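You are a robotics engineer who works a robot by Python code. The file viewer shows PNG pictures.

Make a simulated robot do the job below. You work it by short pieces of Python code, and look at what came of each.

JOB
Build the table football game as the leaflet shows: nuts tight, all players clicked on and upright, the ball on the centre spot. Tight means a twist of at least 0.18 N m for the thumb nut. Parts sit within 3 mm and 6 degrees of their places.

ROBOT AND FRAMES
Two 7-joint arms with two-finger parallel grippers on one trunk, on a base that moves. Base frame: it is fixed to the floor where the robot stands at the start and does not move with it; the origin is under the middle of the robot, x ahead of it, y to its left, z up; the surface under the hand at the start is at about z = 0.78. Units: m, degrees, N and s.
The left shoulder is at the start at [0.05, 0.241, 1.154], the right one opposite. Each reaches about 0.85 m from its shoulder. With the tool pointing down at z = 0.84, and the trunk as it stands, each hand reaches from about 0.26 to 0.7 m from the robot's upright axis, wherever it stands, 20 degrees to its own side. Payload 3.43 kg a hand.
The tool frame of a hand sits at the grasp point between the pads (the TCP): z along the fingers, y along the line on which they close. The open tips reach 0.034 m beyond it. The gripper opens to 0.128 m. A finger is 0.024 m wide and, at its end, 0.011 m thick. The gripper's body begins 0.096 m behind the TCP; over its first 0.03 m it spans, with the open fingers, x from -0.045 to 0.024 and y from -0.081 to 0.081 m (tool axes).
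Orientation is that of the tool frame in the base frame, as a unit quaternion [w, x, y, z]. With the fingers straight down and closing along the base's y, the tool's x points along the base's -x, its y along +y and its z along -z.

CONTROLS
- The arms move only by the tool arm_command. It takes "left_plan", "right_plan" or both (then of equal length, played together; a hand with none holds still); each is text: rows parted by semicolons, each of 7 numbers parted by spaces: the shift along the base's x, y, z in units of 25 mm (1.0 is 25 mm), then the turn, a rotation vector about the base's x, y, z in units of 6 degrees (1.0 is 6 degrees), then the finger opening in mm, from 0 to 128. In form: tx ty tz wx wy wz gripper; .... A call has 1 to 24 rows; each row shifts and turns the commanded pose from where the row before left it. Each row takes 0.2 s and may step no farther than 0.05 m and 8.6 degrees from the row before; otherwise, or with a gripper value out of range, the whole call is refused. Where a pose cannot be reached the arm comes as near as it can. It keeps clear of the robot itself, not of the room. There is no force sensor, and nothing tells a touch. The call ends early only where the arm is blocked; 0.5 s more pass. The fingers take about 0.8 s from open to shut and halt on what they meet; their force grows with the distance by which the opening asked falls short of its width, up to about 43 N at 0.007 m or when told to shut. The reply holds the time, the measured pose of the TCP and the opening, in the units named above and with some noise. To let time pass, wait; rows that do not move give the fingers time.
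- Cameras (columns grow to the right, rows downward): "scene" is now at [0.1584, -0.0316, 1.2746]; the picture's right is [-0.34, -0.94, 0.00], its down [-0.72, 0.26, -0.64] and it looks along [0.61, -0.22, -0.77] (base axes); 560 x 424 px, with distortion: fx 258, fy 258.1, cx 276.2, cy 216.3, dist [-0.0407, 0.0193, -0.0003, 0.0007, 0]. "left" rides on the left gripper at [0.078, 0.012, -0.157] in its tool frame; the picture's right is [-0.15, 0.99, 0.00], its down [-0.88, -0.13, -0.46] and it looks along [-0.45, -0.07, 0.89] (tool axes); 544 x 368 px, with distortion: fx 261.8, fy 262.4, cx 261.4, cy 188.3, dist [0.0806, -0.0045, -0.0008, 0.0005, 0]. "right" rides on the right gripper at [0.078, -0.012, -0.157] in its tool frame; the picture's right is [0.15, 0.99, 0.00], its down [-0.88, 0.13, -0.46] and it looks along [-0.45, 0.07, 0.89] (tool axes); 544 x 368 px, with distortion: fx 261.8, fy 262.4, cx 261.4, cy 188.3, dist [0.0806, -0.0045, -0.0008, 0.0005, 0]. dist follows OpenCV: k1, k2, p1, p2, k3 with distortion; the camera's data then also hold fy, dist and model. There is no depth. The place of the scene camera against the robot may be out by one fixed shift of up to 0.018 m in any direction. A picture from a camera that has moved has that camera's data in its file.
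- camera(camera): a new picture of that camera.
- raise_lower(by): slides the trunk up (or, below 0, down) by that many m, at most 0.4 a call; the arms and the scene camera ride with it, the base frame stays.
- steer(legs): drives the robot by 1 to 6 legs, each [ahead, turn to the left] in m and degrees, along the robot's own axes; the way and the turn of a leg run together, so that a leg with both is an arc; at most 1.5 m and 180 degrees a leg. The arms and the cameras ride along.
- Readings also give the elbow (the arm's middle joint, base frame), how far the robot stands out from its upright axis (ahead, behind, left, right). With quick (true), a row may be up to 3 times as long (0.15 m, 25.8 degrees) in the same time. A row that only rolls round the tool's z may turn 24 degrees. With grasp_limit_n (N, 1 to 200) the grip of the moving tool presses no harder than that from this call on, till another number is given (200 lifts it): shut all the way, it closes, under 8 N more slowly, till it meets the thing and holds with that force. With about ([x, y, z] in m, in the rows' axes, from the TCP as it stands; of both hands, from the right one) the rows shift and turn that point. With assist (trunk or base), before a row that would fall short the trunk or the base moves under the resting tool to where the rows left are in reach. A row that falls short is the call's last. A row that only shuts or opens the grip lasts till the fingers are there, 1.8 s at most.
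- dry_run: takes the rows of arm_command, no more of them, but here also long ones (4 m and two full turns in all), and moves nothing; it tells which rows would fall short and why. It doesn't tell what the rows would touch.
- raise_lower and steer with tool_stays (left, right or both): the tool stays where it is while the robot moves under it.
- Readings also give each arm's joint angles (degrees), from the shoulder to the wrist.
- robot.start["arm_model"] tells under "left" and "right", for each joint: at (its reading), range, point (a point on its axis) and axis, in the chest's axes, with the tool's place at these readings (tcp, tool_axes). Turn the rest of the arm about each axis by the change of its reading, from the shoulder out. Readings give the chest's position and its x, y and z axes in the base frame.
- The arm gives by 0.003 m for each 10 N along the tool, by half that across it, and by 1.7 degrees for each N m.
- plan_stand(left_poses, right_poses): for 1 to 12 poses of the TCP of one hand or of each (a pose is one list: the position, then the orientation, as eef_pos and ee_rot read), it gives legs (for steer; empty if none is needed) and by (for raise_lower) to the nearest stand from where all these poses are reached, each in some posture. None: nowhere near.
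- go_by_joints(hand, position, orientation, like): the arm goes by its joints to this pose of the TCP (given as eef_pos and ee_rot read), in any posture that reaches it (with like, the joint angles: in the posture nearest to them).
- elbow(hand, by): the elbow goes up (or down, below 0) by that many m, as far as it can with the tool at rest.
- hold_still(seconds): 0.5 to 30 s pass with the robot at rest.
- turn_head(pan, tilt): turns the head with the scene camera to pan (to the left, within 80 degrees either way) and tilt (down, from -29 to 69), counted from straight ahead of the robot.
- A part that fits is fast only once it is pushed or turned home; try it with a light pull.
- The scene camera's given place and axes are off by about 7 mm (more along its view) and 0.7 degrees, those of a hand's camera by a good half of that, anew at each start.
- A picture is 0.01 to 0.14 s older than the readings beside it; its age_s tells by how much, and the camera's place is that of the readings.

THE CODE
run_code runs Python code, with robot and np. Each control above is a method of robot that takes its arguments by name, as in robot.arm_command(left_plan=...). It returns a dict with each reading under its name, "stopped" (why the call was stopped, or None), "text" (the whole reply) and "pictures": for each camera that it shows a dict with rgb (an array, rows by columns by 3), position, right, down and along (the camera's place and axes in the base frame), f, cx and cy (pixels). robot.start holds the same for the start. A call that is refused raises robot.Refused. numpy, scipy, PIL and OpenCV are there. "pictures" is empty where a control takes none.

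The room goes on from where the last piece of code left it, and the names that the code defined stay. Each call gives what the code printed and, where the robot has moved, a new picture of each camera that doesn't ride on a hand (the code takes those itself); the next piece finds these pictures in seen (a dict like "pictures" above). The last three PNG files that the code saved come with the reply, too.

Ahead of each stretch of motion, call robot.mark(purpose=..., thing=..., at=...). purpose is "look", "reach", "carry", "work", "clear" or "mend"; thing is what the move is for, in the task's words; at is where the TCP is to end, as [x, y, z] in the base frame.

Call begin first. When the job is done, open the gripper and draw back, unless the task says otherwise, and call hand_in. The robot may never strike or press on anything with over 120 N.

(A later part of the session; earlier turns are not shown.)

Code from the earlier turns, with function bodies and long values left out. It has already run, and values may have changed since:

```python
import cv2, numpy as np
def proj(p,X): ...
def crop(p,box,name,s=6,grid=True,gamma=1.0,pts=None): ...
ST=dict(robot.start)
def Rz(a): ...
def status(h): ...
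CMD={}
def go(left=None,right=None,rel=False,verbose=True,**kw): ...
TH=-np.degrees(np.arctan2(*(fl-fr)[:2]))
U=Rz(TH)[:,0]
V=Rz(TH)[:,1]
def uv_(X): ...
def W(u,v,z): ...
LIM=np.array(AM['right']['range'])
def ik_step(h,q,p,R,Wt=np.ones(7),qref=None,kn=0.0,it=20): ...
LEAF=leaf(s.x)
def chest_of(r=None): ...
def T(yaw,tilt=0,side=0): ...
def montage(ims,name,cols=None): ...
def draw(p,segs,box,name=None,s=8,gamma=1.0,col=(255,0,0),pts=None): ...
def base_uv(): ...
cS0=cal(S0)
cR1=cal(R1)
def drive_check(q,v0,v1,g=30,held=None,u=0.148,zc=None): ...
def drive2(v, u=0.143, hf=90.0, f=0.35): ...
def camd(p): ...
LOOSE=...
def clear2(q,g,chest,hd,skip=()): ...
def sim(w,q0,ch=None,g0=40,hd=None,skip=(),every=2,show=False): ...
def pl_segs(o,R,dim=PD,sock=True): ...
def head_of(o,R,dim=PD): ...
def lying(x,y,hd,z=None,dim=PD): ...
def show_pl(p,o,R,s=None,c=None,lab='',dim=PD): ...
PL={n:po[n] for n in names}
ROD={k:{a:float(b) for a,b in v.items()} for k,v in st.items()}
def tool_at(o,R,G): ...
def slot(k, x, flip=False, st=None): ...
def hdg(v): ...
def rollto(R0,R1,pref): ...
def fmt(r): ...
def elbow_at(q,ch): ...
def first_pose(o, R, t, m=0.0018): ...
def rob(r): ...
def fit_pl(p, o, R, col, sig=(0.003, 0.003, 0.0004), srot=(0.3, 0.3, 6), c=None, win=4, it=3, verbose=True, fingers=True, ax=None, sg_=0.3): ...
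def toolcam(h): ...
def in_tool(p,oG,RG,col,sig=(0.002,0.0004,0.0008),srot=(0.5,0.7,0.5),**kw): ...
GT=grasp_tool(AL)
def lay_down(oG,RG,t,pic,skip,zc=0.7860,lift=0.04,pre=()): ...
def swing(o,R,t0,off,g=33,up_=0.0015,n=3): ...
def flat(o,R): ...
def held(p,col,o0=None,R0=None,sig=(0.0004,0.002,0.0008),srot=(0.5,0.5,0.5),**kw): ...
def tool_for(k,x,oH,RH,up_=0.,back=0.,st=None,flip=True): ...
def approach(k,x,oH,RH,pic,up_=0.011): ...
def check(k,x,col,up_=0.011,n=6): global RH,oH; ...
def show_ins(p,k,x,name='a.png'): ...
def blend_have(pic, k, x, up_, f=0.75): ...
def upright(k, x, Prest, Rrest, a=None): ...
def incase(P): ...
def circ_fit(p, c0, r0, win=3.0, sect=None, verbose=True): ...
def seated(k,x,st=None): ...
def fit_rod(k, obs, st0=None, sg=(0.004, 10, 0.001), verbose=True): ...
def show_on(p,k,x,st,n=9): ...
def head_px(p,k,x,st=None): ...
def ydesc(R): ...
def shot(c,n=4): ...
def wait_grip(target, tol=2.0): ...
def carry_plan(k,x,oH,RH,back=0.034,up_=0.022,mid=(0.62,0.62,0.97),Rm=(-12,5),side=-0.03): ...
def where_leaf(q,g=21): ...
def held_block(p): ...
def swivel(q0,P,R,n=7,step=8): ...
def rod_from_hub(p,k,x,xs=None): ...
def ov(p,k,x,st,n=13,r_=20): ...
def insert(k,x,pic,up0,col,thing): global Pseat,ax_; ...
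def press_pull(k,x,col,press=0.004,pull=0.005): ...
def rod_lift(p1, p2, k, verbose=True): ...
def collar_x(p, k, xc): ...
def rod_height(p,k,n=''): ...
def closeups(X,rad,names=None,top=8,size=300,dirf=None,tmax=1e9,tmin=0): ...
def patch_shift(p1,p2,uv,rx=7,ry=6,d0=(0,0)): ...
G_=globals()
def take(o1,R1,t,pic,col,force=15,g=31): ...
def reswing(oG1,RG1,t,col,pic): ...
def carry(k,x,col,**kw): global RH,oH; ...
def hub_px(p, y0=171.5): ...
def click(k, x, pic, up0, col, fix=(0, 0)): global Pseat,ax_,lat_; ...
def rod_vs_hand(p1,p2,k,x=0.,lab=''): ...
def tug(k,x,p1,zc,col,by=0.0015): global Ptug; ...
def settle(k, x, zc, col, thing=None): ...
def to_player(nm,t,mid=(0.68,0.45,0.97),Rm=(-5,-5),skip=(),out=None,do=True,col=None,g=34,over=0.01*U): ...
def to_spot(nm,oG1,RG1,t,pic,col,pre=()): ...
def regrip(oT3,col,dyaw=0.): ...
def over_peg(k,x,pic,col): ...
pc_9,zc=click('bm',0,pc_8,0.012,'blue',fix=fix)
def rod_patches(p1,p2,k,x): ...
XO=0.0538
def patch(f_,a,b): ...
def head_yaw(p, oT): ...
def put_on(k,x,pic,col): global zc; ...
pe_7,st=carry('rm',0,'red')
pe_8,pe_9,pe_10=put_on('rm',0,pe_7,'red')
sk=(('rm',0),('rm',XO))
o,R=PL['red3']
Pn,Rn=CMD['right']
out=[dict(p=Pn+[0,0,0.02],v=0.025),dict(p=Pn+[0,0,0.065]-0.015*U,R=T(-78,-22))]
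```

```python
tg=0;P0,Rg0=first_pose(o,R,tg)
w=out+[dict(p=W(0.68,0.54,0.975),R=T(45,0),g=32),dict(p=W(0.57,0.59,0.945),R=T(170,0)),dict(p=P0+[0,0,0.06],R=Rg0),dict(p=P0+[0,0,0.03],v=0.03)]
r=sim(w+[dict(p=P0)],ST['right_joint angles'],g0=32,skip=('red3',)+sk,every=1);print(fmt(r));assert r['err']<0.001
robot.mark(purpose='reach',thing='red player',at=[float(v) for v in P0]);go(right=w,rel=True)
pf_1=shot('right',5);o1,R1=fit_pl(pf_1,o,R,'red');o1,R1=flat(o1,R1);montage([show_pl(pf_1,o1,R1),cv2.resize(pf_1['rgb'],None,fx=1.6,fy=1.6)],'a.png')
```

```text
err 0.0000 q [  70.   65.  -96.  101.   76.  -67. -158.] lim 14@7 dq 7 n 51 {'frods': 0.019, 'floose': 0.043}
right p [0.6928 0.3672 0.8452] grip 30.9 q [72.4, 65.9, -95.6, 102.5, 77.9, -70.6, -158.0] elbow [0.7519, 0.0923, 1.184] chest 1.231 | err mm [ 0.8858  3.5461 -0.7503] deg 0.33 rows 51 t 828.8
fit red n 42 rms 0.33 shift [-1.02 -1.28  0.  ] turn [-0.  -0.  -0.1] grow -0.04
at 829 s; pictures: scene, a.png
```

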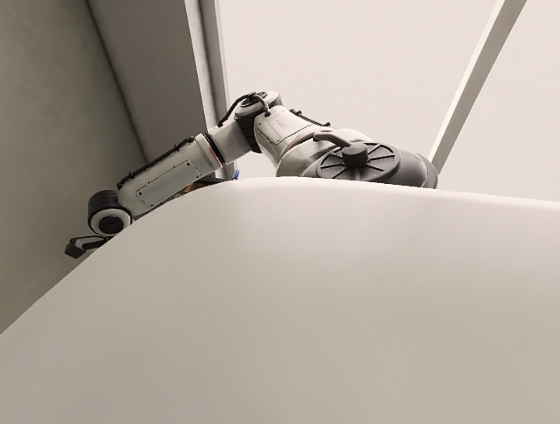

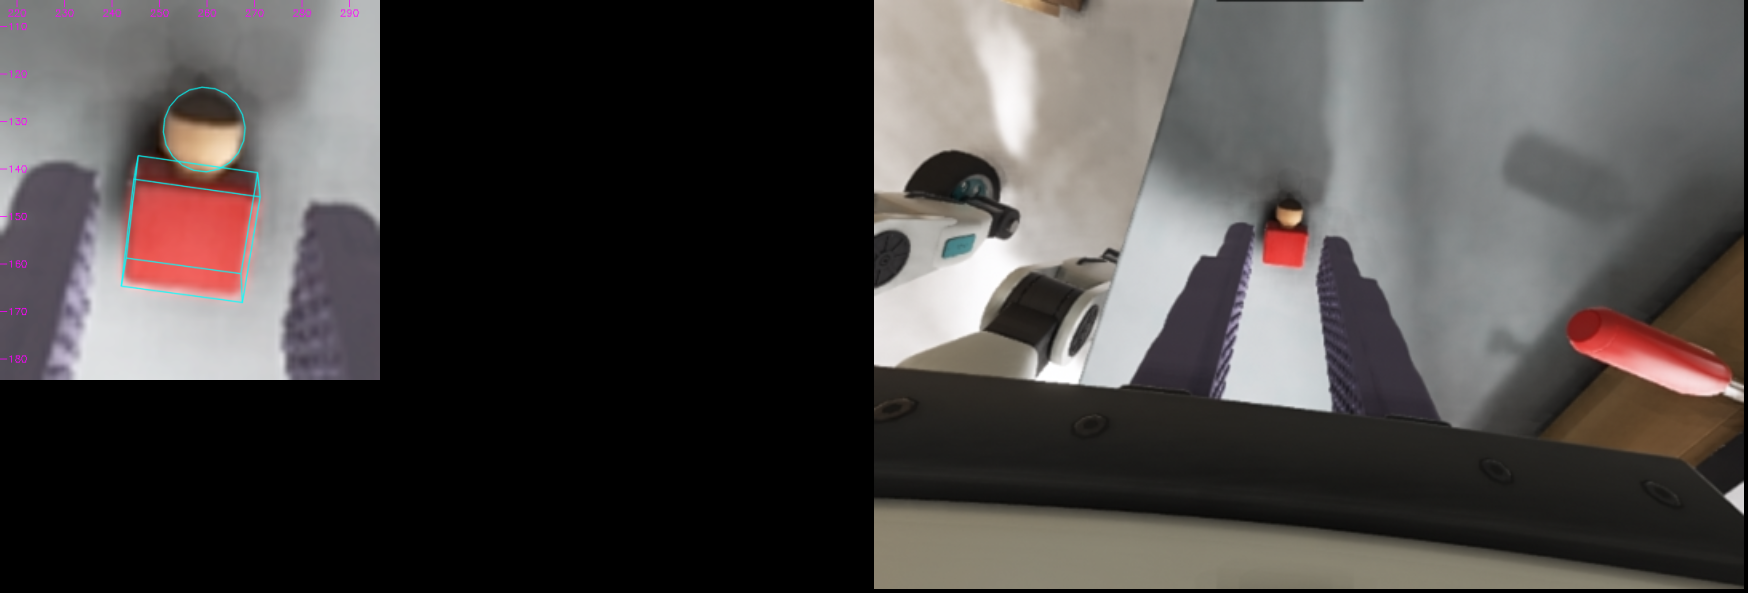

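```python
pf_2,oG1,RG1=take(o1,R1,tg,pf_1,'red');Pn=CMD['right'][0]
pf_3=to_spot('red3',oG1,RG1,tg,pf_2,'red',pre=[dict(p=Pn+[0,0,0.02]),dict(p=W(0.485,0.65,Pn[2]+0.04),R=T(166,0))])
oT3,pf_5=reswing(oG1,RG1,tg,'red',pf_3);dyaw=head_yaw(pf_5,oT3)
```

```text
right p [0.6901 0.3619 0.8153] grip 21.8 q [71.9, 64.8, -100.1, 101.5, 75.5, -65.7, -156.9] elbow [0.7546, 0.0958, 1.1788] chest 1.229 | err mm [-0.8258  2.0362 -0.5574] deg 0.51 rows 5 t 830.4
fit red n 20 rms 0.07 shift [0.74 0.   0.04] turn [ 0.  0. -0.] grow 0.01
in tool [ 0.7  0.  29.1] at [0.4933 0.6054 0.7867]
err 0.0000 q [ 67.  49. -87.  77.  78. -73.  75.] lim 16@7 dq 7 n 35 {}
right p [0.7095 0.4609 0.8154] grip 21.7 q [66.7, 48.4, -86.6, 77.2, 77.6, -72.7, 75.2] elbow [0.7269, 0.1734, 1.1454] chest 1.230 | err mm [-2.2299  2.3208 -0.163 ] deg 0.41 rows 35 t 838.2
laid at [0.4713 0.7021 0.7866]
right p [0.7101 0.4598 0.8157] grip 33.1 q [66.8, 48.2, -86.5, 76.7, 77.9, -73.0, 74.9] elbow [0.7267, 0.1741, 1.1443] chest 1.230 | err mm [-1.6299  1.2208  0.137 ] deg 0.25 rows 1 t 839.1
fit red n 53 rms 0.22 shift [ 0.07 -0.22  0.01] turn [ 0. -0. -0.] grow 0.08
err 0.0000 q [  60.   41. -105.  102.   13.  -93.  127.] lim 22@6 dq 10 n 8 {}
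right p [0.6852 0.4498 0.8128] grip 33.1 q [60.1, 40.7, -104.4, 101.7, 13.1, -92.3, 126.9] elbow [0.7001, 0.1918, 1.1013] chest 1.229 | err mm [-1.3875  1.6314 -0.1187] deg 0.20 rows 8 t 841.1
fit red n 34 rms 0.11 shift [-0.55  0.82  0.74] turn [-0.  -0.   0.2] grow -0.09
player axes err [ 0.31 -1.22 -0.07] [0.1 0.2 0.2] z 0.7861 0.7869
head [260.07 144.23] model [259.71 144.18] yaw -0.03
at 841 s; pictures: scene, a.png
```

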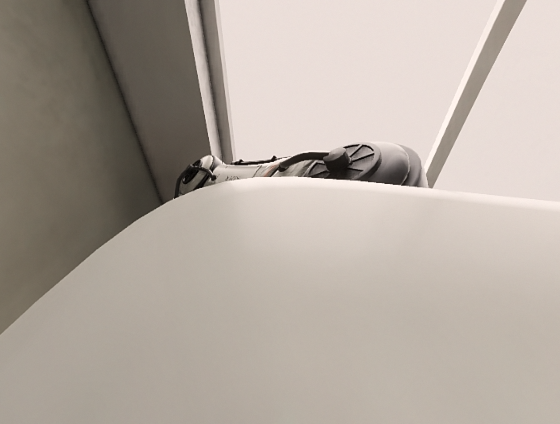

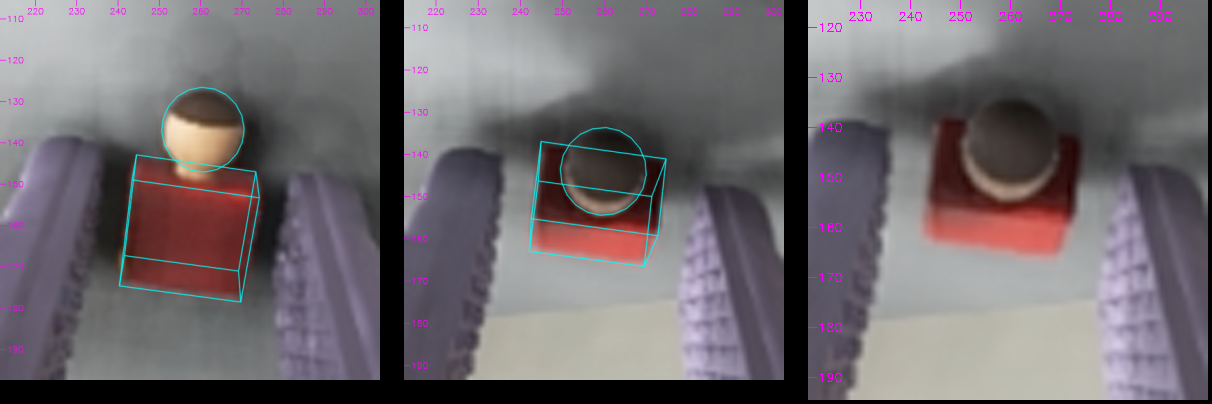

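```python
oH,RH=regrip(oT3,'red',dyaw)
pf_7,st=carry('rm',-XO,'red');ch,hd=chest_of();print(where_leaf(np.array(ST['right_joint angles'])))
```

```text
right p [0.6856 0.4493 0.8119] grip 21.0 q [59.9, 40.7, -104.4, 101.6, 12.9, -92.4, 127.0] elbow [0.7004, 0.1938, 1.1037] chest 1.229 | err mm [-1.1385  1.3426  0.0202] deg 0.24 rows 2 t 842.0
fit red n 15 rms 0.12 shift [-0.   -0.09  0.  ] turn [-0.   0.   0.2] grow -0.00
   held: off in player axes (across, chest, up) [-0.   -0.09  0.  ] turn [-0.   0.   0.2]
circle [260.   145.99] 9.82 n 27 med 0.06
head model [259.96 145.79]
err 0.0000 q [  92.  127. -120.  100.  115.  -32.  130.] lim 10@2 dq 8 n 25 {'leaf': 0.059, 'case': 0.055, 'fcase': 0.02, 'frods': 0.008, 'loose': 0.053, 'floose': 0.021} leaf 0.059
right p [0.8677 0.0801 0.9073] grip 20.9 q [90.3, 133.3, -114.7, 102.9, 114.2, -37.1, 130.0] elbow [0.5887, -0.2062, 1.2188] chest 1.229 | err mm [-0.8898  1.883  -1.7806] deg 0.37 rows 24 t 847.3
locate: n 178 rms 0.11 d mm [ 1.18 -0.98  0.56] deg [ 0.05 -0.08  0.03] sd [0.32 0.22 0.21]
fit red n 16 rms 0.06 shift [-0.   -0.07 -0.04] turn [-0.  0.  0.] grow -0.08
   held: off in player axes (across, chest, up) [-0.   -0.16 -0.03] turn [-0.   0.1  0.2]
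circle [259.98 145.89] 9.86 n 35 med 0.07
head model [259.96 145.72]
rm from hub: s 0.41 a -0.99 dy 0.61 was 0.26 -0.71 0.60 n [26] peg tip moved [ 0.16  0.08 -0.  ]
upper 0.119 fore 0.065 wrist 0.103 body 0.075 elbow [0.62 0.04 1.22]
at 847 s; pictures: scene, r.png, a.png
```

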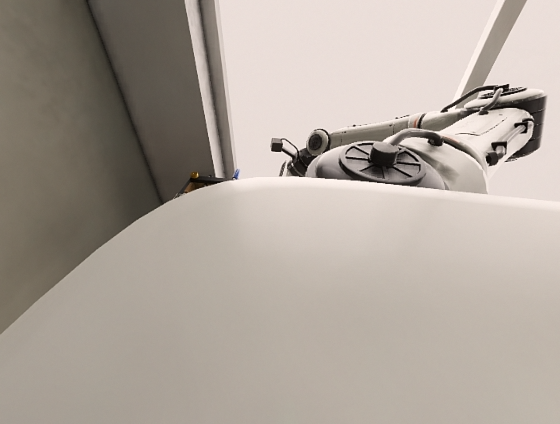

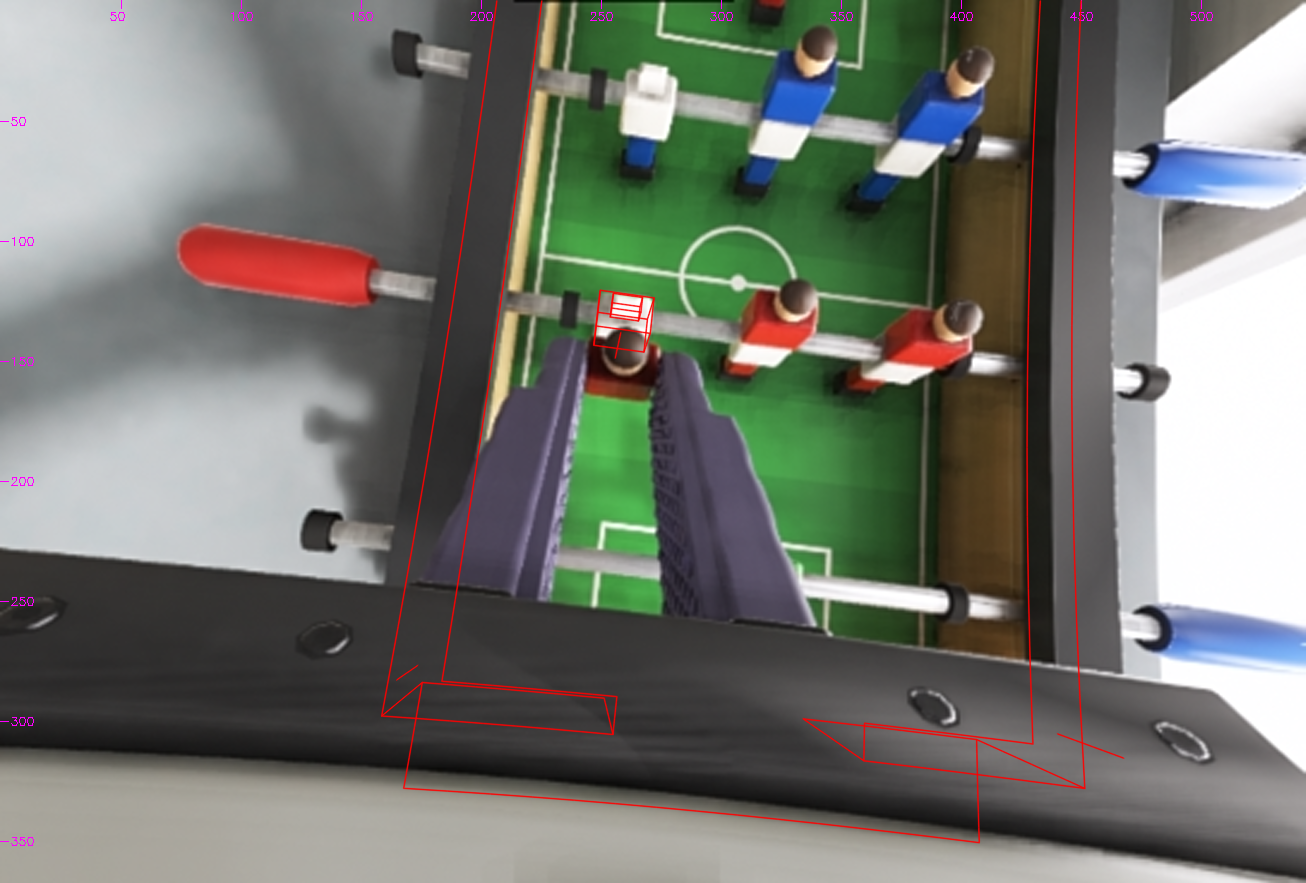

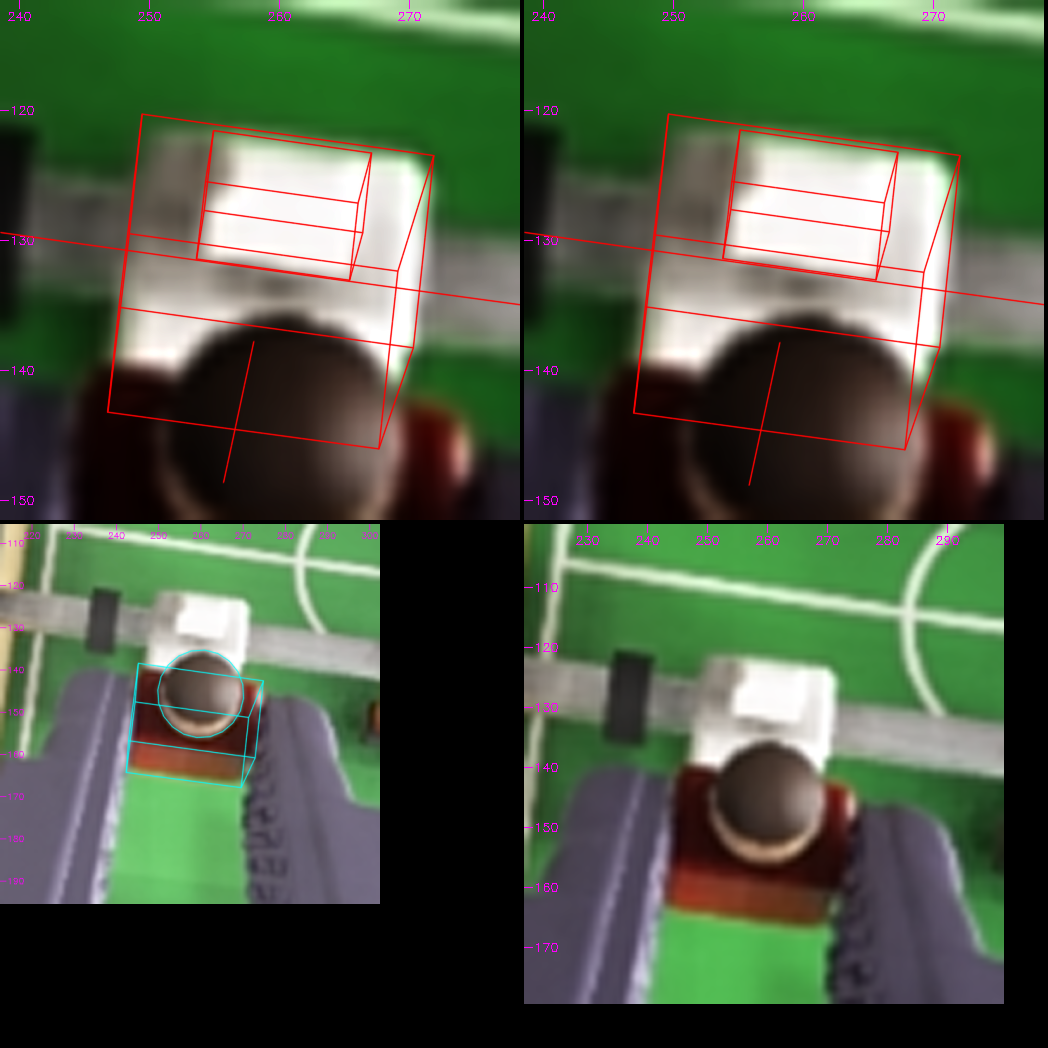

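```python
ROD['rm']=st;patch('put_on','col,0.0019)','col,0.0022)')
pf_8,pf_9,pf_10=put_on('rm',-XO,pf_7,'red')
```

```text
right p [0.8811 0.1109 0.8985] grip 20.9 q [90.4, 127.2, -116.5, 100.9, 113.4, -33.9, 133.4] elbow [0.6179, -0.1879, 1.2194] chest 1.229 | err mm [-0.1319  2.5031 -0.94  ] deg 0.30 rows 4 t 848.5
locate: n 184 rms 0.09 d mm [-0.16 -0.67 -0.92] deg [ 0.18 -0.15  0.05] sd [0.29 0.23 0.15]
fit red n 16 rms 0.06 shift [-0.   -0.01 -0.03] turn [-0.  0.  0.] grow -0.06
   held: off in player axes (across, chest, up) [-0.   -0.17 -0.06] turn [-0.1  0.1  0.2]
have-want (case axes) mm [-0.52  0.53 -0.27] deg [ 0.08 -0.25  0.4 ]
error by model (-0.58 0.57), by hub edges (-0.21 0.56) [-11.43  10.91  -0.26   4.4 ]
fix [ 0.22 -0.  ]
right p [0.8809 0.1084 0.8898] grip 20.9 q [94.1, 127.3, -120.0, 99.6, 112.1, -33.6, 133.1] elbow [0.6177, -0.1882, 1.215] chest 1.233 | err mm [-0.6277  0.077   3.8065] deg 0.23 rows 6 t 850.1
locate: n 173 rms 0.09 d mm [ 1.01 -1.18 -1.13] deg [ 0.01 -0.16 -0.01] sd [0.3  0.22 0.18]
fit red n 16 rms 0.10 shift [ 0.   -0.03  0.01] turn [ 0.  -0.  -0.1] grow 0.03
   held: off in player axes (across, chest, up) [-0.   -0.2  -0.05] turn [-0.   0.   0.2]
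have-want (case axes) mm [-0.51 -0.74  1.33] deg [ 0.33  0.01 -0.2 ]
stops at 1.46 mm [-11.17  11.67   0.25   2.82]
right p [0.8806 0.1088 0.8904] grip 20.9 q [93.3, 127.2, -119.2, 100.0, 111.8, -34.0, 133.8] elbow [0.6168, -0.1881, 1.2134] chest 1.232 | err mm [-0.6792  1.1186 -2.0664] deg 0.28 rows 2 t 850.6
locate: n 179 rms 0.11 d mm [-0.32 -1.25 -0.44] deg [-0.01 -0.06  0.13] sd [0.29 0.22 0.17]
fit red n 16 rms 0.09 shift [ 0.   -0.    0.01] turn [ 0.  -0.  -0.1] grow 0.03
   held: off in player axes (across, chest, up) [-0.   -0.2  -0.03] turn [-0.   0.   0.1]
have-want (case axes) mm [-0.11 -0.64  2.4 ] deg [-0.06  0.2  -0.26]
 against the hand the rod sank 0.28 mm (n 6, worst 0.45 px), the case 0.89 mm
[-11.15  11.65   0.25   2.71]
at 851 s; pictures: scene, a.png
```

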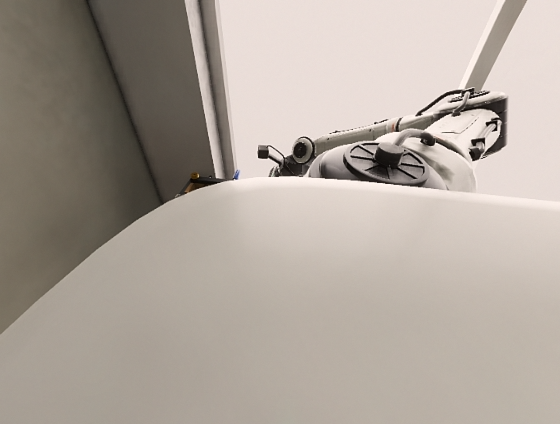

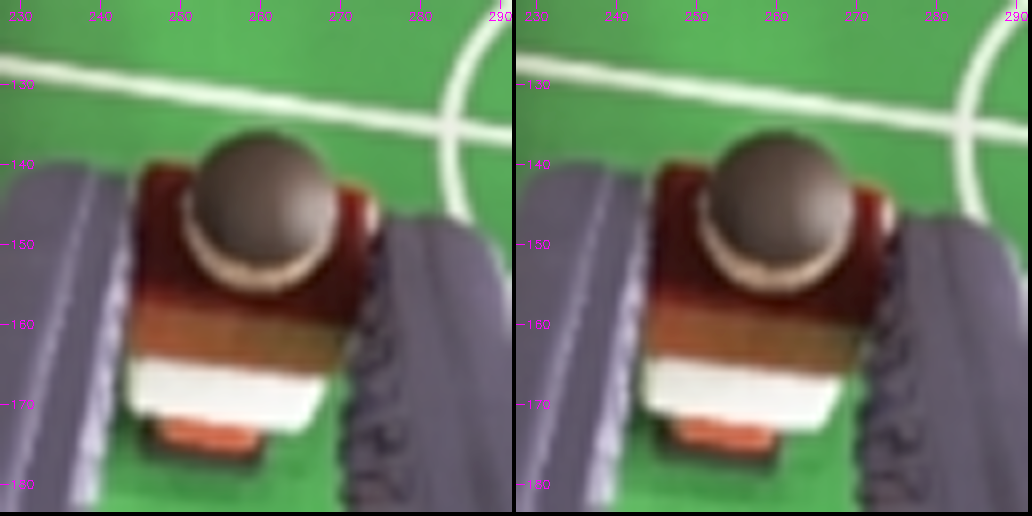

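```python
rod_patches(pf_9,pf_10,'rm',-XO)
```

```text
x 0.076 z 0.000 shift [-0.1   0.26] 0.11 per mm of lift 0.81
  x -0.141 z 0.000 shift [-0.16  0.02] 0.11 per mm of lift -0.45
  x 0.139 z 0.000 shift [-0.86  0.32] 0.05 per mm of lift 1.20
  x 0.000 z 0.034 shift [0.  0.3] 0.08 per mm of lift 0.54
  x 0.054 z 0.000 shift [-0.01  0.22] 0.09 per mm of lift 0.68
  x 0.054 z 0.034 shift [-0.16  0.4 ] 0.12 per mm of lift 0.97
  x -0.054 z -0.012 shift [ 0.03 -0.06] 0.04 per mm of lift 0.08
  x -0.054 z -0.040 shift [-0.07 -0.09] 0.08 per mm of lift 0.06
slide 0.03 lift 0.03 roll 0.21 [-0.22  0.05  0.09  0.13 -0.2   0.03 -0.04 -0.05  0.02]
held head [0.01 0.  ]
at 851 s; pictures: none, as the robot has not moved
```

```python
pf_12=settle('rm',-XO,zc+0.0004,'red')
print([ (k,uv_(v_)) for k,v_ in LOOSE.items()],[uv_(x) for x in LEAF],'blue3' in PL,[k for k in ST if 'base' in k or 'chest' in k or 'stand' in k])
```

```text
right p [0.8816 0.1085 0.8899] grip 21.7 q [95.0, 128.1, -120.3, 99.6, 112.9, -33.7, 131.6] elbow [0.6123, -0.188, 1.2067] chest 1.232 | err mm [ 1.0121  1.4549 -0.5062] deg 0.27 rows 3 t 851.5
right p [0.8813 0.1089 0.8902] grip 29.3 q [94.9, 128.2, -120.3, 99.8, 112.9, -33.6, 131.6] elbow [0.6096, -0.1923, 1.2099] chest 1.232 | err mm [ 0.7121  1.8549 -0.2062] deg 0.31 rows 1 t 852.7
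locate: n 176 rms 0.10 d mm [-0.13 -1.63 -0.29] deg [ 0.1  -0.21  0.04] sd [0.3  0.23 0.19]
rm s 0.80 mm  a 0.73 deg  dy 0.67 mm sd [0.05 0.18 0.09] n [(10, 39), (1, 19), (21, 46)] rms 1.06
[('blue3', array([ 0.465 , -0.28  ,  0.7925])), ('ball', array([ 0.447 , -0.474 ,  0.7925]))] [array([0.497 , 0.1819, 0.783 ]), array([ 0.5748, -0.229 ,  0.783 ]), array([ 0.7181, -0.2019,  1.0452]), array([0.6403, 0.209 , 1.0452])] False ['stands out', 'chest position', 'chest axes']
at 853 s; pictures: scene, a.png
```

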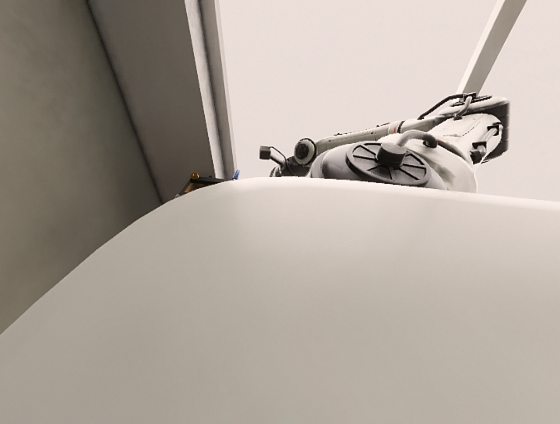

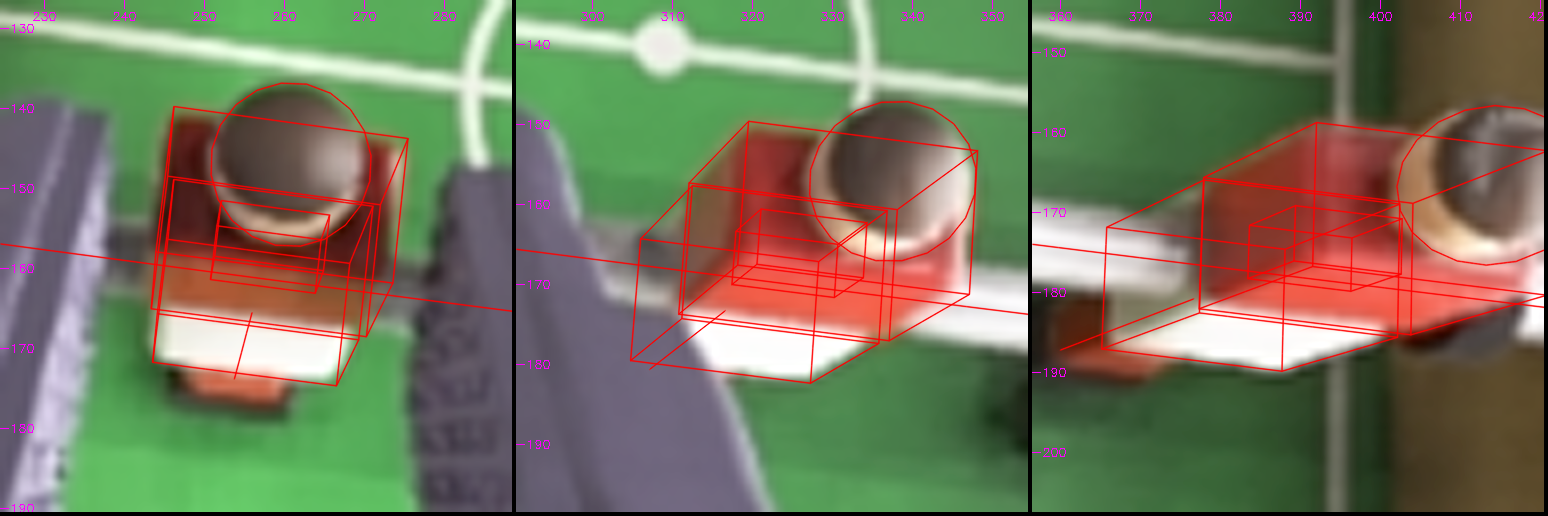

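```python
a_=closeups(LOOSE['blue3']-[0,0,0.005],0.04,top=6,size=270);b_=closeups(LOOSE['ball'],0.04,top=6,size=270)
montage(a_+[np.zeros((270,270,3),np.uint8)]*(6-len(a_))+b_,'a.png',6)
```

```text
at 853 s; pictures: a.png
```

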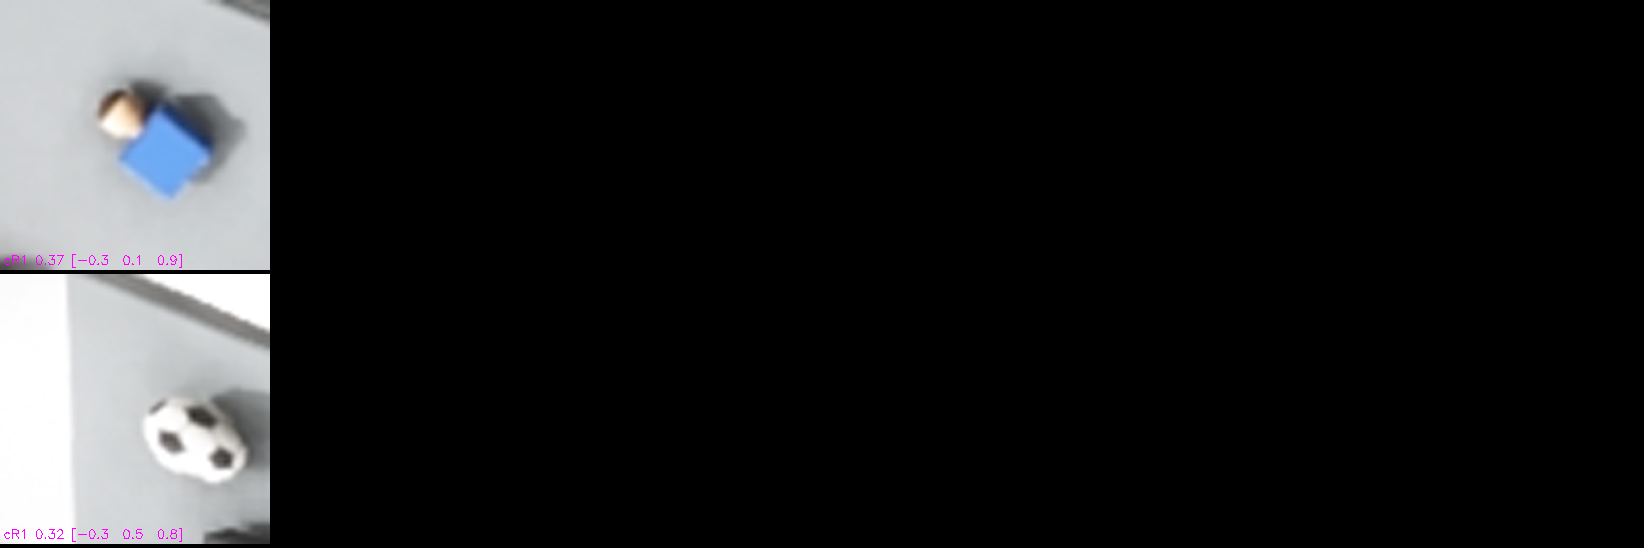

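```python
c=cR1;uvb=proj(c,LOOSE['blue3'][None])[0];print(uvb,[n for n in('pr1','pr2','pr3','pr4','pq1','pq2','pq3','pq4','pq5','pq6','R20','R21','R22','R23','R24','R25','R26') if abs(uv_(G_[n]['position'])[1]+0.3)<0.3])
best=None
for h_ in range(-150,-60,10):
    o,R=lying(0.468,-0.275,h_);o2,R2=fit_pl(cR1,o,R,'blue',c=c,verbose=False,fingers=False,win=3);hp=proj(c,head_of(o2,R2)[None])[0];print(h_,uv_(o2).round(4),round(hdg(R2[:,2]),1),hp.round(1))
uv=proj(c,LOOSE['ball'][None])[0];us=proj(cS0,LOOSE['ball'][None])[0]
montage([crop(cR1,(uvb[0]-25,uvb[1]-25,uvb[0]+25,uvb[1]+25),None,10),crop(cR1,(uv[0]-25,uv[1]-25,uv[0]+25,uv[1]+25),None,10),crop(cS0,(us[0]-25,us[1]-25,us[0]+25,us[1]+25),None,10)],'a.png')
```

```text
[209.7266 150.7324] ['pr1', 'pr2', 'pr3', 'pr4']
-150 [ 0.4631 -0.2786  0.7872] -121.3 [203.1 139. ]
-140 [ 0.4632 -0.2784  0.7872] -115.7 [202.4 139.9]
-130 [ 0.4633 -0.2782  0.7872] -113.2 [202.1 140.4]
-120 [ 0.4633 -0.2784  0.7872] -111.0 [201.7 140.7]
-110 [ 0.4632 -0.2784  0.7872] -109.2 [201.5 141. ]
-100 [ 0.4632 -0.2784  0.7872] -107.2 [201.3 141.3]
-90 [ 0.4632 -0.2785  0.7872] -105.5 [201.  141.5]
-80 [ 0.4631 -0.2786  0.7872] -102.7 [200.7 141.9]
-70 [ 0.4633 -0.2783  0.7872] -104.6 [201.  141.8]
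at 853 s; pictures: a.png
```

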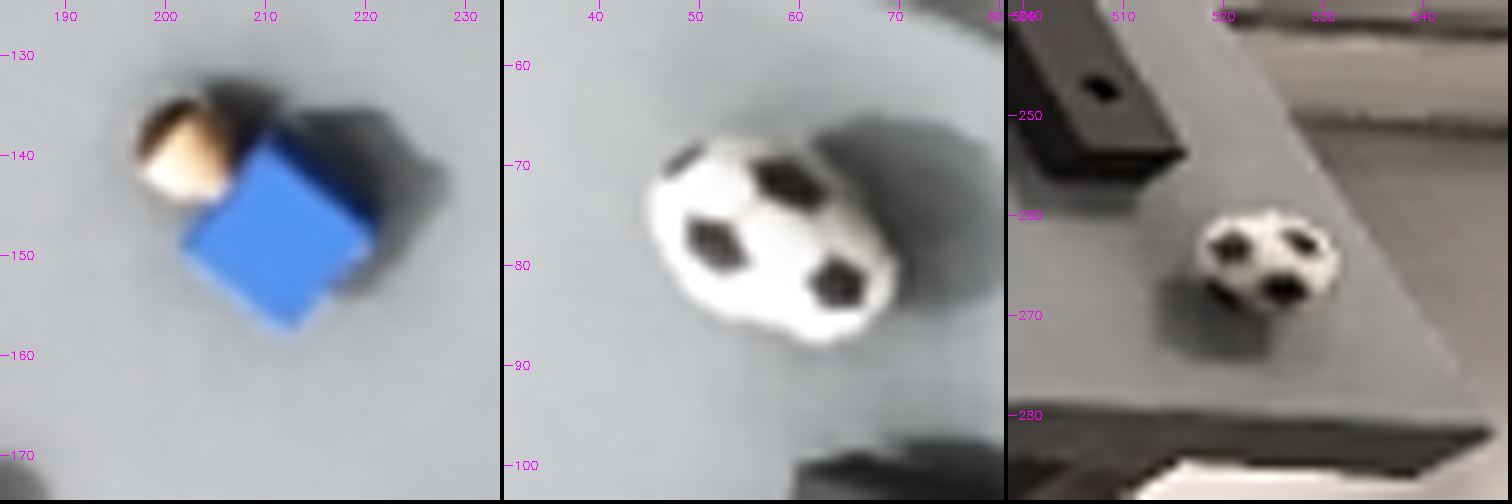

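```python
PL['blue3']=lying(0.4632,-0.2784,-115);o,R=PL['blue3'];Pf,Rf=tool_at(o,R,GT);P0,Rg0=first_pose(o,R,0);zc_=ST['chest position'][2];print(base_uv(),zc_,ST['stands out'])
Pn,Rn=CMD['right'];q0=np.array(ST['right_joint angles']);ch0,hd0=chest_of()
out=[dict(p=Pn+[0,0,0.02],v=0.025),dict(p=Pn+[0,0,0.065]-0.015*U,R=T(-78,-22))]
for tp,Rt in(((0.52,0.50,0.97),(45,5)),((0.47,0.48,0.96),(55,10)),((0.45,0.55,0.95),(55,20)),((0.45,0.42,0.95),(55,0))):
    w=out+[dict(p=W(0.66,0.50,0.99),R=T(-5,-5),g=33),dict(p=W(*tp),R=T(*Rt))];r=sim(w,q0,g0=31,skip=(('rm',-XO),('rm',0)),every=2);print(tp,fmt(r));qt=r['q'];drive_check(qt,0.19,-0.63,33,u=0.143)
    for vr in(-0.35,-0.45,-0.55,-0.63):
        ch=W(0.143,vr,zc_)
        r1=sim([dict(p=P0+[0,0,0.08],R=Rg0),dict(p=P0)],qt,ch=ch,g0=33,skip=('blue3',));r2=sim([dict(p=Pf+[0,0,0.08],R=Rf),dict(p=Pf)],qt,ch=ch,g0=33,skip=('blue3',))
        print('  ',vr,'vertical',fmt(r1),'\n         direct',fmt(r2))
```

```text
(np.float64(0.14222824916910368), np.float64(0.18913935375349936), np.float64(90.12007741249538)) 1.2325 [0.381, 0.28, 0.6, 0.694]
(0.52, 0.5, 0.97) err 0.0000 q [ 74.  91. -80. 134.  81. -85.  88.] lim 10@4 dq 7 n 20 {'fcase': 0.016, 'frods': 0.021, 'floose': 0.044}
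   drive {'leaf': 0.049, 'table': 0.283, 'case': 0.222, 'wall': 0.389, 'fleaf': 0.026, 'ftable': 0.155}
   -0.35 vertical err 0.0912 q [  66.   96. -147.  144.   12.  -52.  102.] lim 0@4 dq 45 n 9 {'leaf': 0.043, 'fleaf': 0.033} 
         direct err 0.1157 q [ -22.   58. -101.  124.  -71. -109.  133.] lim 0@4 dq 63 n 10 {'leaf': 0.049, 'fleaf': 0.012, 'table': 0.042, 'loose': 0.027}
   -0.45 vertical err 0.0376 q [  90.   89. -146.  143.   40.  -60.   94.] lim 0@4 dq 41 n 7 {} 
         direct err 0.0982 q [  10.   59. -117.  132.  -52. -110.  131.] lim 0@4 dq 64 n 10 {'fleaf': 0.037, 'table': 0.042, 'loose': 0.027}
   -0.55 vertical err 0.0000 q [ 56.  78. -96. 130.  58. -66.  84.] lim 6@4 dq 5 n 6 {} 
         direct err 0.0688 q [  52.   50. -142.  134.  -23. -111.  144.] lim 0@3 dq 52 n 10 {'table': 0.042, 'loose': 0.027}
   -0.63 vertical err 0.0000 q [ 60.  69. -91. 115.  67. -69.  76.] lim 11@4 dq 5 n 6 {} 
         direct err 0.0325 q [  69.   45. -146.  130.   -8. -100.  148.] lim 0@4 dq 39 n 10 {'table': 0.042, 'loose': 0.027}
(0.47, 0.48, 0.96) err 0.0068 q [ 85.  86. -96. 144.  71. -84.  94.] lim 0@4 dq 12 n 22 {'fcase': 0.016, 'frods': 0.02, 'floose': 0.044}
   drive {'leaf': 0.089, 'table': 0.269, 'case': 0.242, 'wall': 0.395, 'fleaf': 0.061, 'ftable': 0.143}
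   -0.35 vertical err 0.0938 q [  66.   96. -147.  144.   12.  -52.  102.] lim 0@4 dq 26 n 9 {'leaf': 0.043, 'fleaf': 0.031} 
         direct err 0.1187 q [ -21.   58. -103.  124.  -70. -110.  133.] lim 0@4 dq 50 n 9 {'leaf': 0.035, 'fleaf': 0.022, 'table': 0.042, 'loose': 0.027}
   -0.45 vertical err 0.0434 q [  90.   89. -146.  143.   40.  -60.   94.] lim 0@4 dq 32 n 7 {} 
         direct err 0.1009 q [  11.   59. -118.  132.  -52. -110.  132.] lim 0@4 dq 45 n 9 {'fleaf': 0.057, 'table': 0.042, 'loose': 0.027}
   -0.55 vertical err 0.0000 q [  69.   78. -109.  130.   58.  -63.   85.] lim 1@4 dq 5 n 5 {} 
         direct err 0.0721 q [  51.   50. -142.  134.  -23. -110.  144.] lim 0@4 dq 32 n 9 {'table': 0.042, 'loose': 0.027}
   -0.63 vertical err 0.0000 q [  72.   68. -105.  115.   69.  -65.   78.] lim 5@4 dq 9 n 5 {} 
         direct err 0.0388 q [  69.   45. -146.  130.   -8. -100.  147.] lim 0@4 dq 29 n 9 {'table': 0.042, 'loose': 0.027}
(0.45, 0.55, 0.95) err 0.0000 q [ 71.  72. -85. 139.  57. -90. 103.] lim 5@4 dq 7 n 22 {'fcase': 0.016, 'frods': 0.02, 'floose': 0.044}
   drive {'leaf': 0.089, 'table': 0.252, 'case': 0.259, 'wall': 0.371, 'fleaf': 0.075, 'ftable': 0.133}
   -0.35 vertical err 0.0958 q [  66.   96. -147.  144.   12.  -52.  102.] lim 0@4 dq 44 n 10 {'leaf': 0.037, 'fleaf': 0.027} 
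         direct err 0.1022 q [ -19.   57. -104.  124.  -70. -110.  134.] lim 0@4 dq 49 n 10 {'leaf': 0.026, 'table': 0.042, 'loose': 0.027}
   -0.45 vertical err 0.0439 q [  90.   88. -147.  143.   40.  -60.   94.] lim 0@4 dq 33 n 8 {} 
         direct err 0.0801 q [  11.   59. -118.  132.  -52. -110.  132.] lim 0@4 dq 51 n 8 {'table': 0.042, 'loose': 0.027}
   -0.55 vertical err 0.0000 q [ 56.  78. -96. 130.  58. -66.  84.] lim 4@4 dq 7 n 6 {} 
         direct err 0.0529 q [  51.   50. -141.  134.  -24. -110.  143.] lim 0@4 dq 56 n 7 {'table': 0.042, 'loose': 0.027}
   -0.63 vertical err 0.0000 q [ 60.  69. -91. 115.  67. -69.  76.] lim 7@4 dq 8 n 6 {} 
         direct err 0.0230 q [  69.   45. -146.  130.   -8. -100.  147.] lim 0@4 dq 38 n 7 {'table': 0.042, 'loose': 0.027}
(0.45, 0.42, 0.95) err 0.0283 q [ 132.   89. -147.  144.   79.  -81.   91.] lim 0@4 dq 31 n 21 {'fcase': 0.016, 'frods': 0.021, 'floose': 0.044}
   drive {'leaf': 0.083, 'table': 0.259, 'case': 0.228, 'wall': 0.393, 'fleaf': 0.067, 'ftable': 0.129}
   -0.35 vertical err 0.0919 q [  66.   96. -147.  144.   12.  -52.  102.] lim 0@4 dq 23 n 8 {'leaf': 0.037, 'fleaf': 0.03} 
         direct err 0.1207 q [ -20.   58. -104.  124.  -70. -110.  133.] lim 0@4 dq 48 n 10 {'leaf': 0.033, 'fleaf': 0.029, 'table': 0.042, 'loose': 0.027}
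   -0.45 vertical err 0.0406 q [  90.   89. -147.  143.   40.  -60.   94.] lim 0@4 dq 11 n 6 {} 
         direct err 0.1054 q [  10.   59. -117.  132.  -52. -110.  131.] lim 0@4 dq 31 n 10 {'table': 0.042, 'loose': 0.027}
   -0.55 vertical err 0.0000 q [ 101.   71. -146.  130.   60.  -54.   92.] lim 0@3 dq 8 n 5 {} 
         direct err 0.0763 q [  52.   50. -142.  134.  -23. -110.  144.] lim 0@4 dq 20 n 10 {'table': 0.042, 'loose': 0.027}
   -0.63 vertical err 0.0000 q [ 104.   58. -146.  115.   76.  -47.   84.] lim 0@3 dq 8 n 6 {} 
         direct err 0.0439 q [  69.   45. -146.  130.   -8. -100.  147.] lim 0@4 dq 15 n 10 {'table': 0.042, 'loose': 0.027}
at 853 s; pictures: none, as the robot has not moved
```

```python
rng=np.random.default_rng(0)
def ik_all(P,R,ch,hd,n=25,skip=(),g=33):
    Rb=Rz(hd);out=[]
    for i in range(n):
        q,e=ik_step('right',rng.uniform(LIM[:,0],LIM[:,1]),Rb.T@(P-ch),Rb.T@R,it=40)
        if e<1e-4:
            c=clear2(q,g,ch,hd,skip);out.append((min(np.minimum(q-LIM[:,0],LIM[:,1]-q).min(),30),c['leaf'],q))
    return sorted(out,key=lambda a:-(min(a[0],15)+100*min(a[1],0.07)))
hdv=TH+90.1;Pb=W(0.447,-0.474,0.7925+0.028)
for vr in(0.19,0.05,-0.1,-0.2):
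    ch=W(0.143,vr,zc_)
    for t in(0,25):
        P_,R_=first_pose(o,R,t);s=ik_all(P_,R_,ch,hdv,skip=('blue3',));print(vr,'player',t,len(s),[(round(a),round(b,3),q.round(0).tolist()) for a,b,q in s[:2]])
    s=ik_all(Pf,Rf,ch,hdv,skip=('blue3',));print(vr,'player direct',len(s),[(round(a),round(b,3),q.round(0).tolist()) for a,b,q in s[:2]])
    s=ik_all(Pb,T(0,0),ch,hdv,skip=('ball',));print(vr,'ball',len(s),[(round(a),round(b,3),q.round(0).tolist()) for a,b,q in s[:2]])
```

```text
0.19 player 0 3 [(9, np.float64(0.081), [-50.0, 28.0, -138.0, 57.0, 132.0, 90.0, 11.0]), (2, np.float64(0.084), [118.0, 145.0, 70.0, 57.0, 111.0, 80.0, 5.0])]
0.19 player 25 0 []
0.19 player direct 0 []
0.19 ball 0 []
0.05 player 0 4 [(13, np.float64(0.095), [85.0, 128.0, 132.0, 99.0, -87.0, -52.0, 159.0]), (13, np.float64(0.095), [86.0, 127.0, 131.0, 99.0, -87.0, -53.0, 159.0])]
0.05 player 25 4 [(5, np.float64(0.104), [114.0, 142.0, 88.0, 70.0, 100.0, 97.0, -9.0]), (1, np.float64(0.149), [96.0, 146.0, 120.0, 70.0, 78.0, 81.0, -9.0])]
0.05 player direct 0 []
0.05 ball 3 [(1, np.float64(0.196), [-65.0, 15.0, -132.0, 25.0, -49.0, -81.0, -94.0]), (1, np.float64(0.218), [-65.0, -4.0, 128.0, 25.0, 48.0, -81.0, -74.0])]
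-0.1 player 0 1 [(15, np.float64(0.095), [91.0, 106.0, 132.0, 128.0, 120.0, 58.0, -38.0])]
-0.1 player 25 4 [(24, np.float64(0.075), [114.0, 123.0, 99.0, 109.0, 100.0, 89.0, -29.0]), (15, np.float64(0.038), [-45.0, 57.0, -107.0, 109.0, -72.0, -100.0, 154.0])]
-0.1 player direct 3 [(3, np.float64(0.122), [120.0, 144.0, 95.0, 77.0, -88.0, -112.0, 160.0]), (1, np.float64(0.117), [-58.0, 36.0, -89.0, 77.0, -85.0, -114.0, 160.0])]
-0.1 ball 4 [(14, np.float64(0.065), [-52.0, 49.0, -112.0, 89.0, 114.0, 82.0, 54.0]), (13, np.float64(0.066), [-53.0, 50.0, -111.0, 89.0, -67.0, -81.0, -127.0])]
-0.2 player 0 3 [(2, np.float64(0.095), [92.0, 93.0, 144.0, 142.0, 139.0, 60.0, -44.0]), (2, np.float64(0.087), [8.0, 88.0, -134.0, 142.0, -42.0, -62.0, 139.0])]
-0.2 player 25 5 [(8, np.float64(0.149), [89.0, 121.0, 139.0, 127.0, 102.0, 70.0, -44.0]), (13, np.float64(0.015), [-18.0, 64.0, -125.0, 127.0, 118.0, 102.0, -33.0])]
-0.2 player direct 4 [(7, np.float64(0.198), [103.0, 140.0, 128.0, 100.0, 78.0, 89.0, -33.0]), (6, np.float64(0.113), [-52.0, 47.0, -87.0, 100.0, -86.0, -109.0, 146.0])]
-0.2 ball 6 [(26, np.float64(0.15), [94.0, 119.0, 121.0, 112.0, -74.0, -60.0, -146.0]), (30, np.float64(0.098), [115.0, 116.0, 94.0, 112.0, 111.0, 70.0, 38.0])]
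at 853 s; pictures: none, as the robot has not moved
```

```python
for tp,Rt in(((0.46,0.56,0.94),(60,-5)),((0.455,0.55,0.93),(62,-12))):
    w=out+[dict(p=W(0.64,0.53,0.98),R=T(-5,-5),g=34),dict(p=W(*tp),R=T(*Rt))];r=sim(w,q0,g0=31,skip=(('rm',-XO),('rm',0)),every=2);print(tp,fmt(r));qt=r['q'];drive_check(qt,0.19,-0.55,34,u=0.143)
    for vr in(-0.46,-0.50,-0.54):
        ch=W(0.143,vr,zc_)
        for t in(-12,-20):
            P0,Rg0=first_pose(o,R,t);r1=sim([dict(p=P0+[0,0,0.07]+0.03*V,R=Rg0),dict(p=P0+[0,0,0.03]),dict(p=P0)],qt,ch=ch,g0=34,skip=('blue3',),every=1);print('  ',vr,t,fmt(r1))
```

```text
(0.46, 0.56, 0.94) err 0.0000 q [ 74.  71. -83. 117.  87. -87.  75.] lim 18@2 dq 7 n 22 {'fcase': 0.016, 'frods': 0.02, 'floose': 0.044}
   drive {'leaf': 0.074, 'table': 0.251, 'case': 0.216, 'wall': 0.317, 'fleaf': 0.064, 'ftable': 0.125}
   -0.46 -12 err 0.0000 q [  54.   86. -100.  133.   67.  -63.   76.] lim 7@4 dq 6 n 7 {}
   -0.46 -20 err 0.0000 q [ 55.  84. -98. 126.  80. -66.  67.] lim 14@4 dq 5 n 7 {'leaf': 0.056}
   -0.5 -12 err 0.0000 q [ 56.  82. -96. 128.  72. -66.  73.] lim 13@4 dq 5 n 6 {}
   -0.5 -20 err 0.0000 q [ 57.  79. -95. 120.  84. -70.  65.] lim 21@4 dq 5 n 6 {'leaf': 0.056}
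   -0.54 -12 err 0.0000 q [ 58.  77. -94. 121.  77. -69.  70.] lim 20@4 dq 5 n 5 {}
   -0.54 -20 err 0.0000 q [ 59.  74. -92. 113.  87. -73.  62.] lim 27@4 dq 5 n 5 {'leaf': 0.056}
(0.455, 0.55, 0.93) err 0.0000 q [ 73.  70. -83. 112.  92. -88.  70.] lim 18@2 dq 7 n 22 {'fcase': 0.016, 'frods': 0.021, 'floose': 0.044}
   drive {'leaf': 0.067, 'table': 0.234, 'case': 0.204, 'wall': 0.31, 'fleaf': 0.064, 'ftable': 0.114}
   -0.46 -12 err 0.0000 q [ 54.  86. -99. 133.  67. -63.  76.] lim 7@4 dq 6 n 7 {}
   -0.46 -20 err 0.0000 q [ 55.  84. -97. 126.  80. -66.  67.] lim 14@4 dq 4 n 7 {'leaf': 0.056}
   -0.5 -12 err 0.0000 q [ 56.  82. -96. 128.  72. -66.  73.] lim 13@4 dq 5 n 6 {}
   -0.5 -20 err 0.0000 q [ 57.  79. -95. 120.  84. -70.  65.] lim 21@4 dq 4 n 6 {'leaf': 0.056}
   -0.54 -12 err 0.0000 q [ 58.  77. -94. 121.  77. -69.  70.] lim 20@4 dq 5 n 5 {}
   -0.54 -20 err 0.0000 q [ 59.  74. -92. 113.  87. -73.  62.] lim 28@6 dq 4 n 5 {'leaf': 0.056}
at 853 s; pictures: none, as the robot has not moved
```

```python
tg=-12;P0,Rg0=first_pose(o,R,tg)
w=out+[dict(p=W(0.64,0.53,0.98),R=T(-5,-5),g=34),dict(p=W(0.46,0.56,0.94),R=T(60,-5))]
robot.mark(purpose='reach',thing='blue player',at=[float(v) for v in P0]);go(right=w,rel=True)
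drive_check(np.array(ST['right_joint angles']),0.19,-0.5,34,u=0.143)
```

```text
right p [0.6414 0.3372 0.939 ] grip 33.5 q [72.5, 71.0, -80.9, 116.6, 86.6, -87.1, 74.9] elbow [0.751, 0.0664, 1.1981] chest 1.232 | err mm [-1.0557  1.8634 -1.    ] deg 0.33 rows 22 t 857.6
   drive {'leaf': 0.073, 'table': 0.251, 'case': 0.216, 'wall': 0.317, 'fleaf': 0.063, 'ftable': 0.124}
at 858 s; pictures: scene
```

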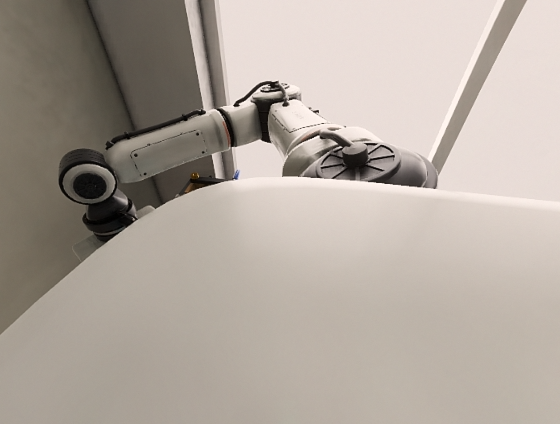

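```python
r_=drive2(-0.50,0.143,90.1)
ph_0=shot('right',4);c=camd(ph_0)
draw(c,pl_segs(*PL['blue3'])+[(LEAF[0],LEAF[1]),(LEAF[1],LEAF[2])],(0,0,544,368),'a.png',2.4,pts=[LOOSE['ball']]);print(status('right'))
```

```text
drive [[-0.689, -0.013]] None [ 0.1435 -0.503  90.2073] t 861.6
right p [ 0.372  -0.2993  0.9399] grip 33.5 q [72.5, 71.1, -80.8, 116.6, 86.7, -87.0, 75.1] elbow [0.4843, -0.5715, 1.2001] chest 1.232
at 862 s; pictures: scene, a.png
```

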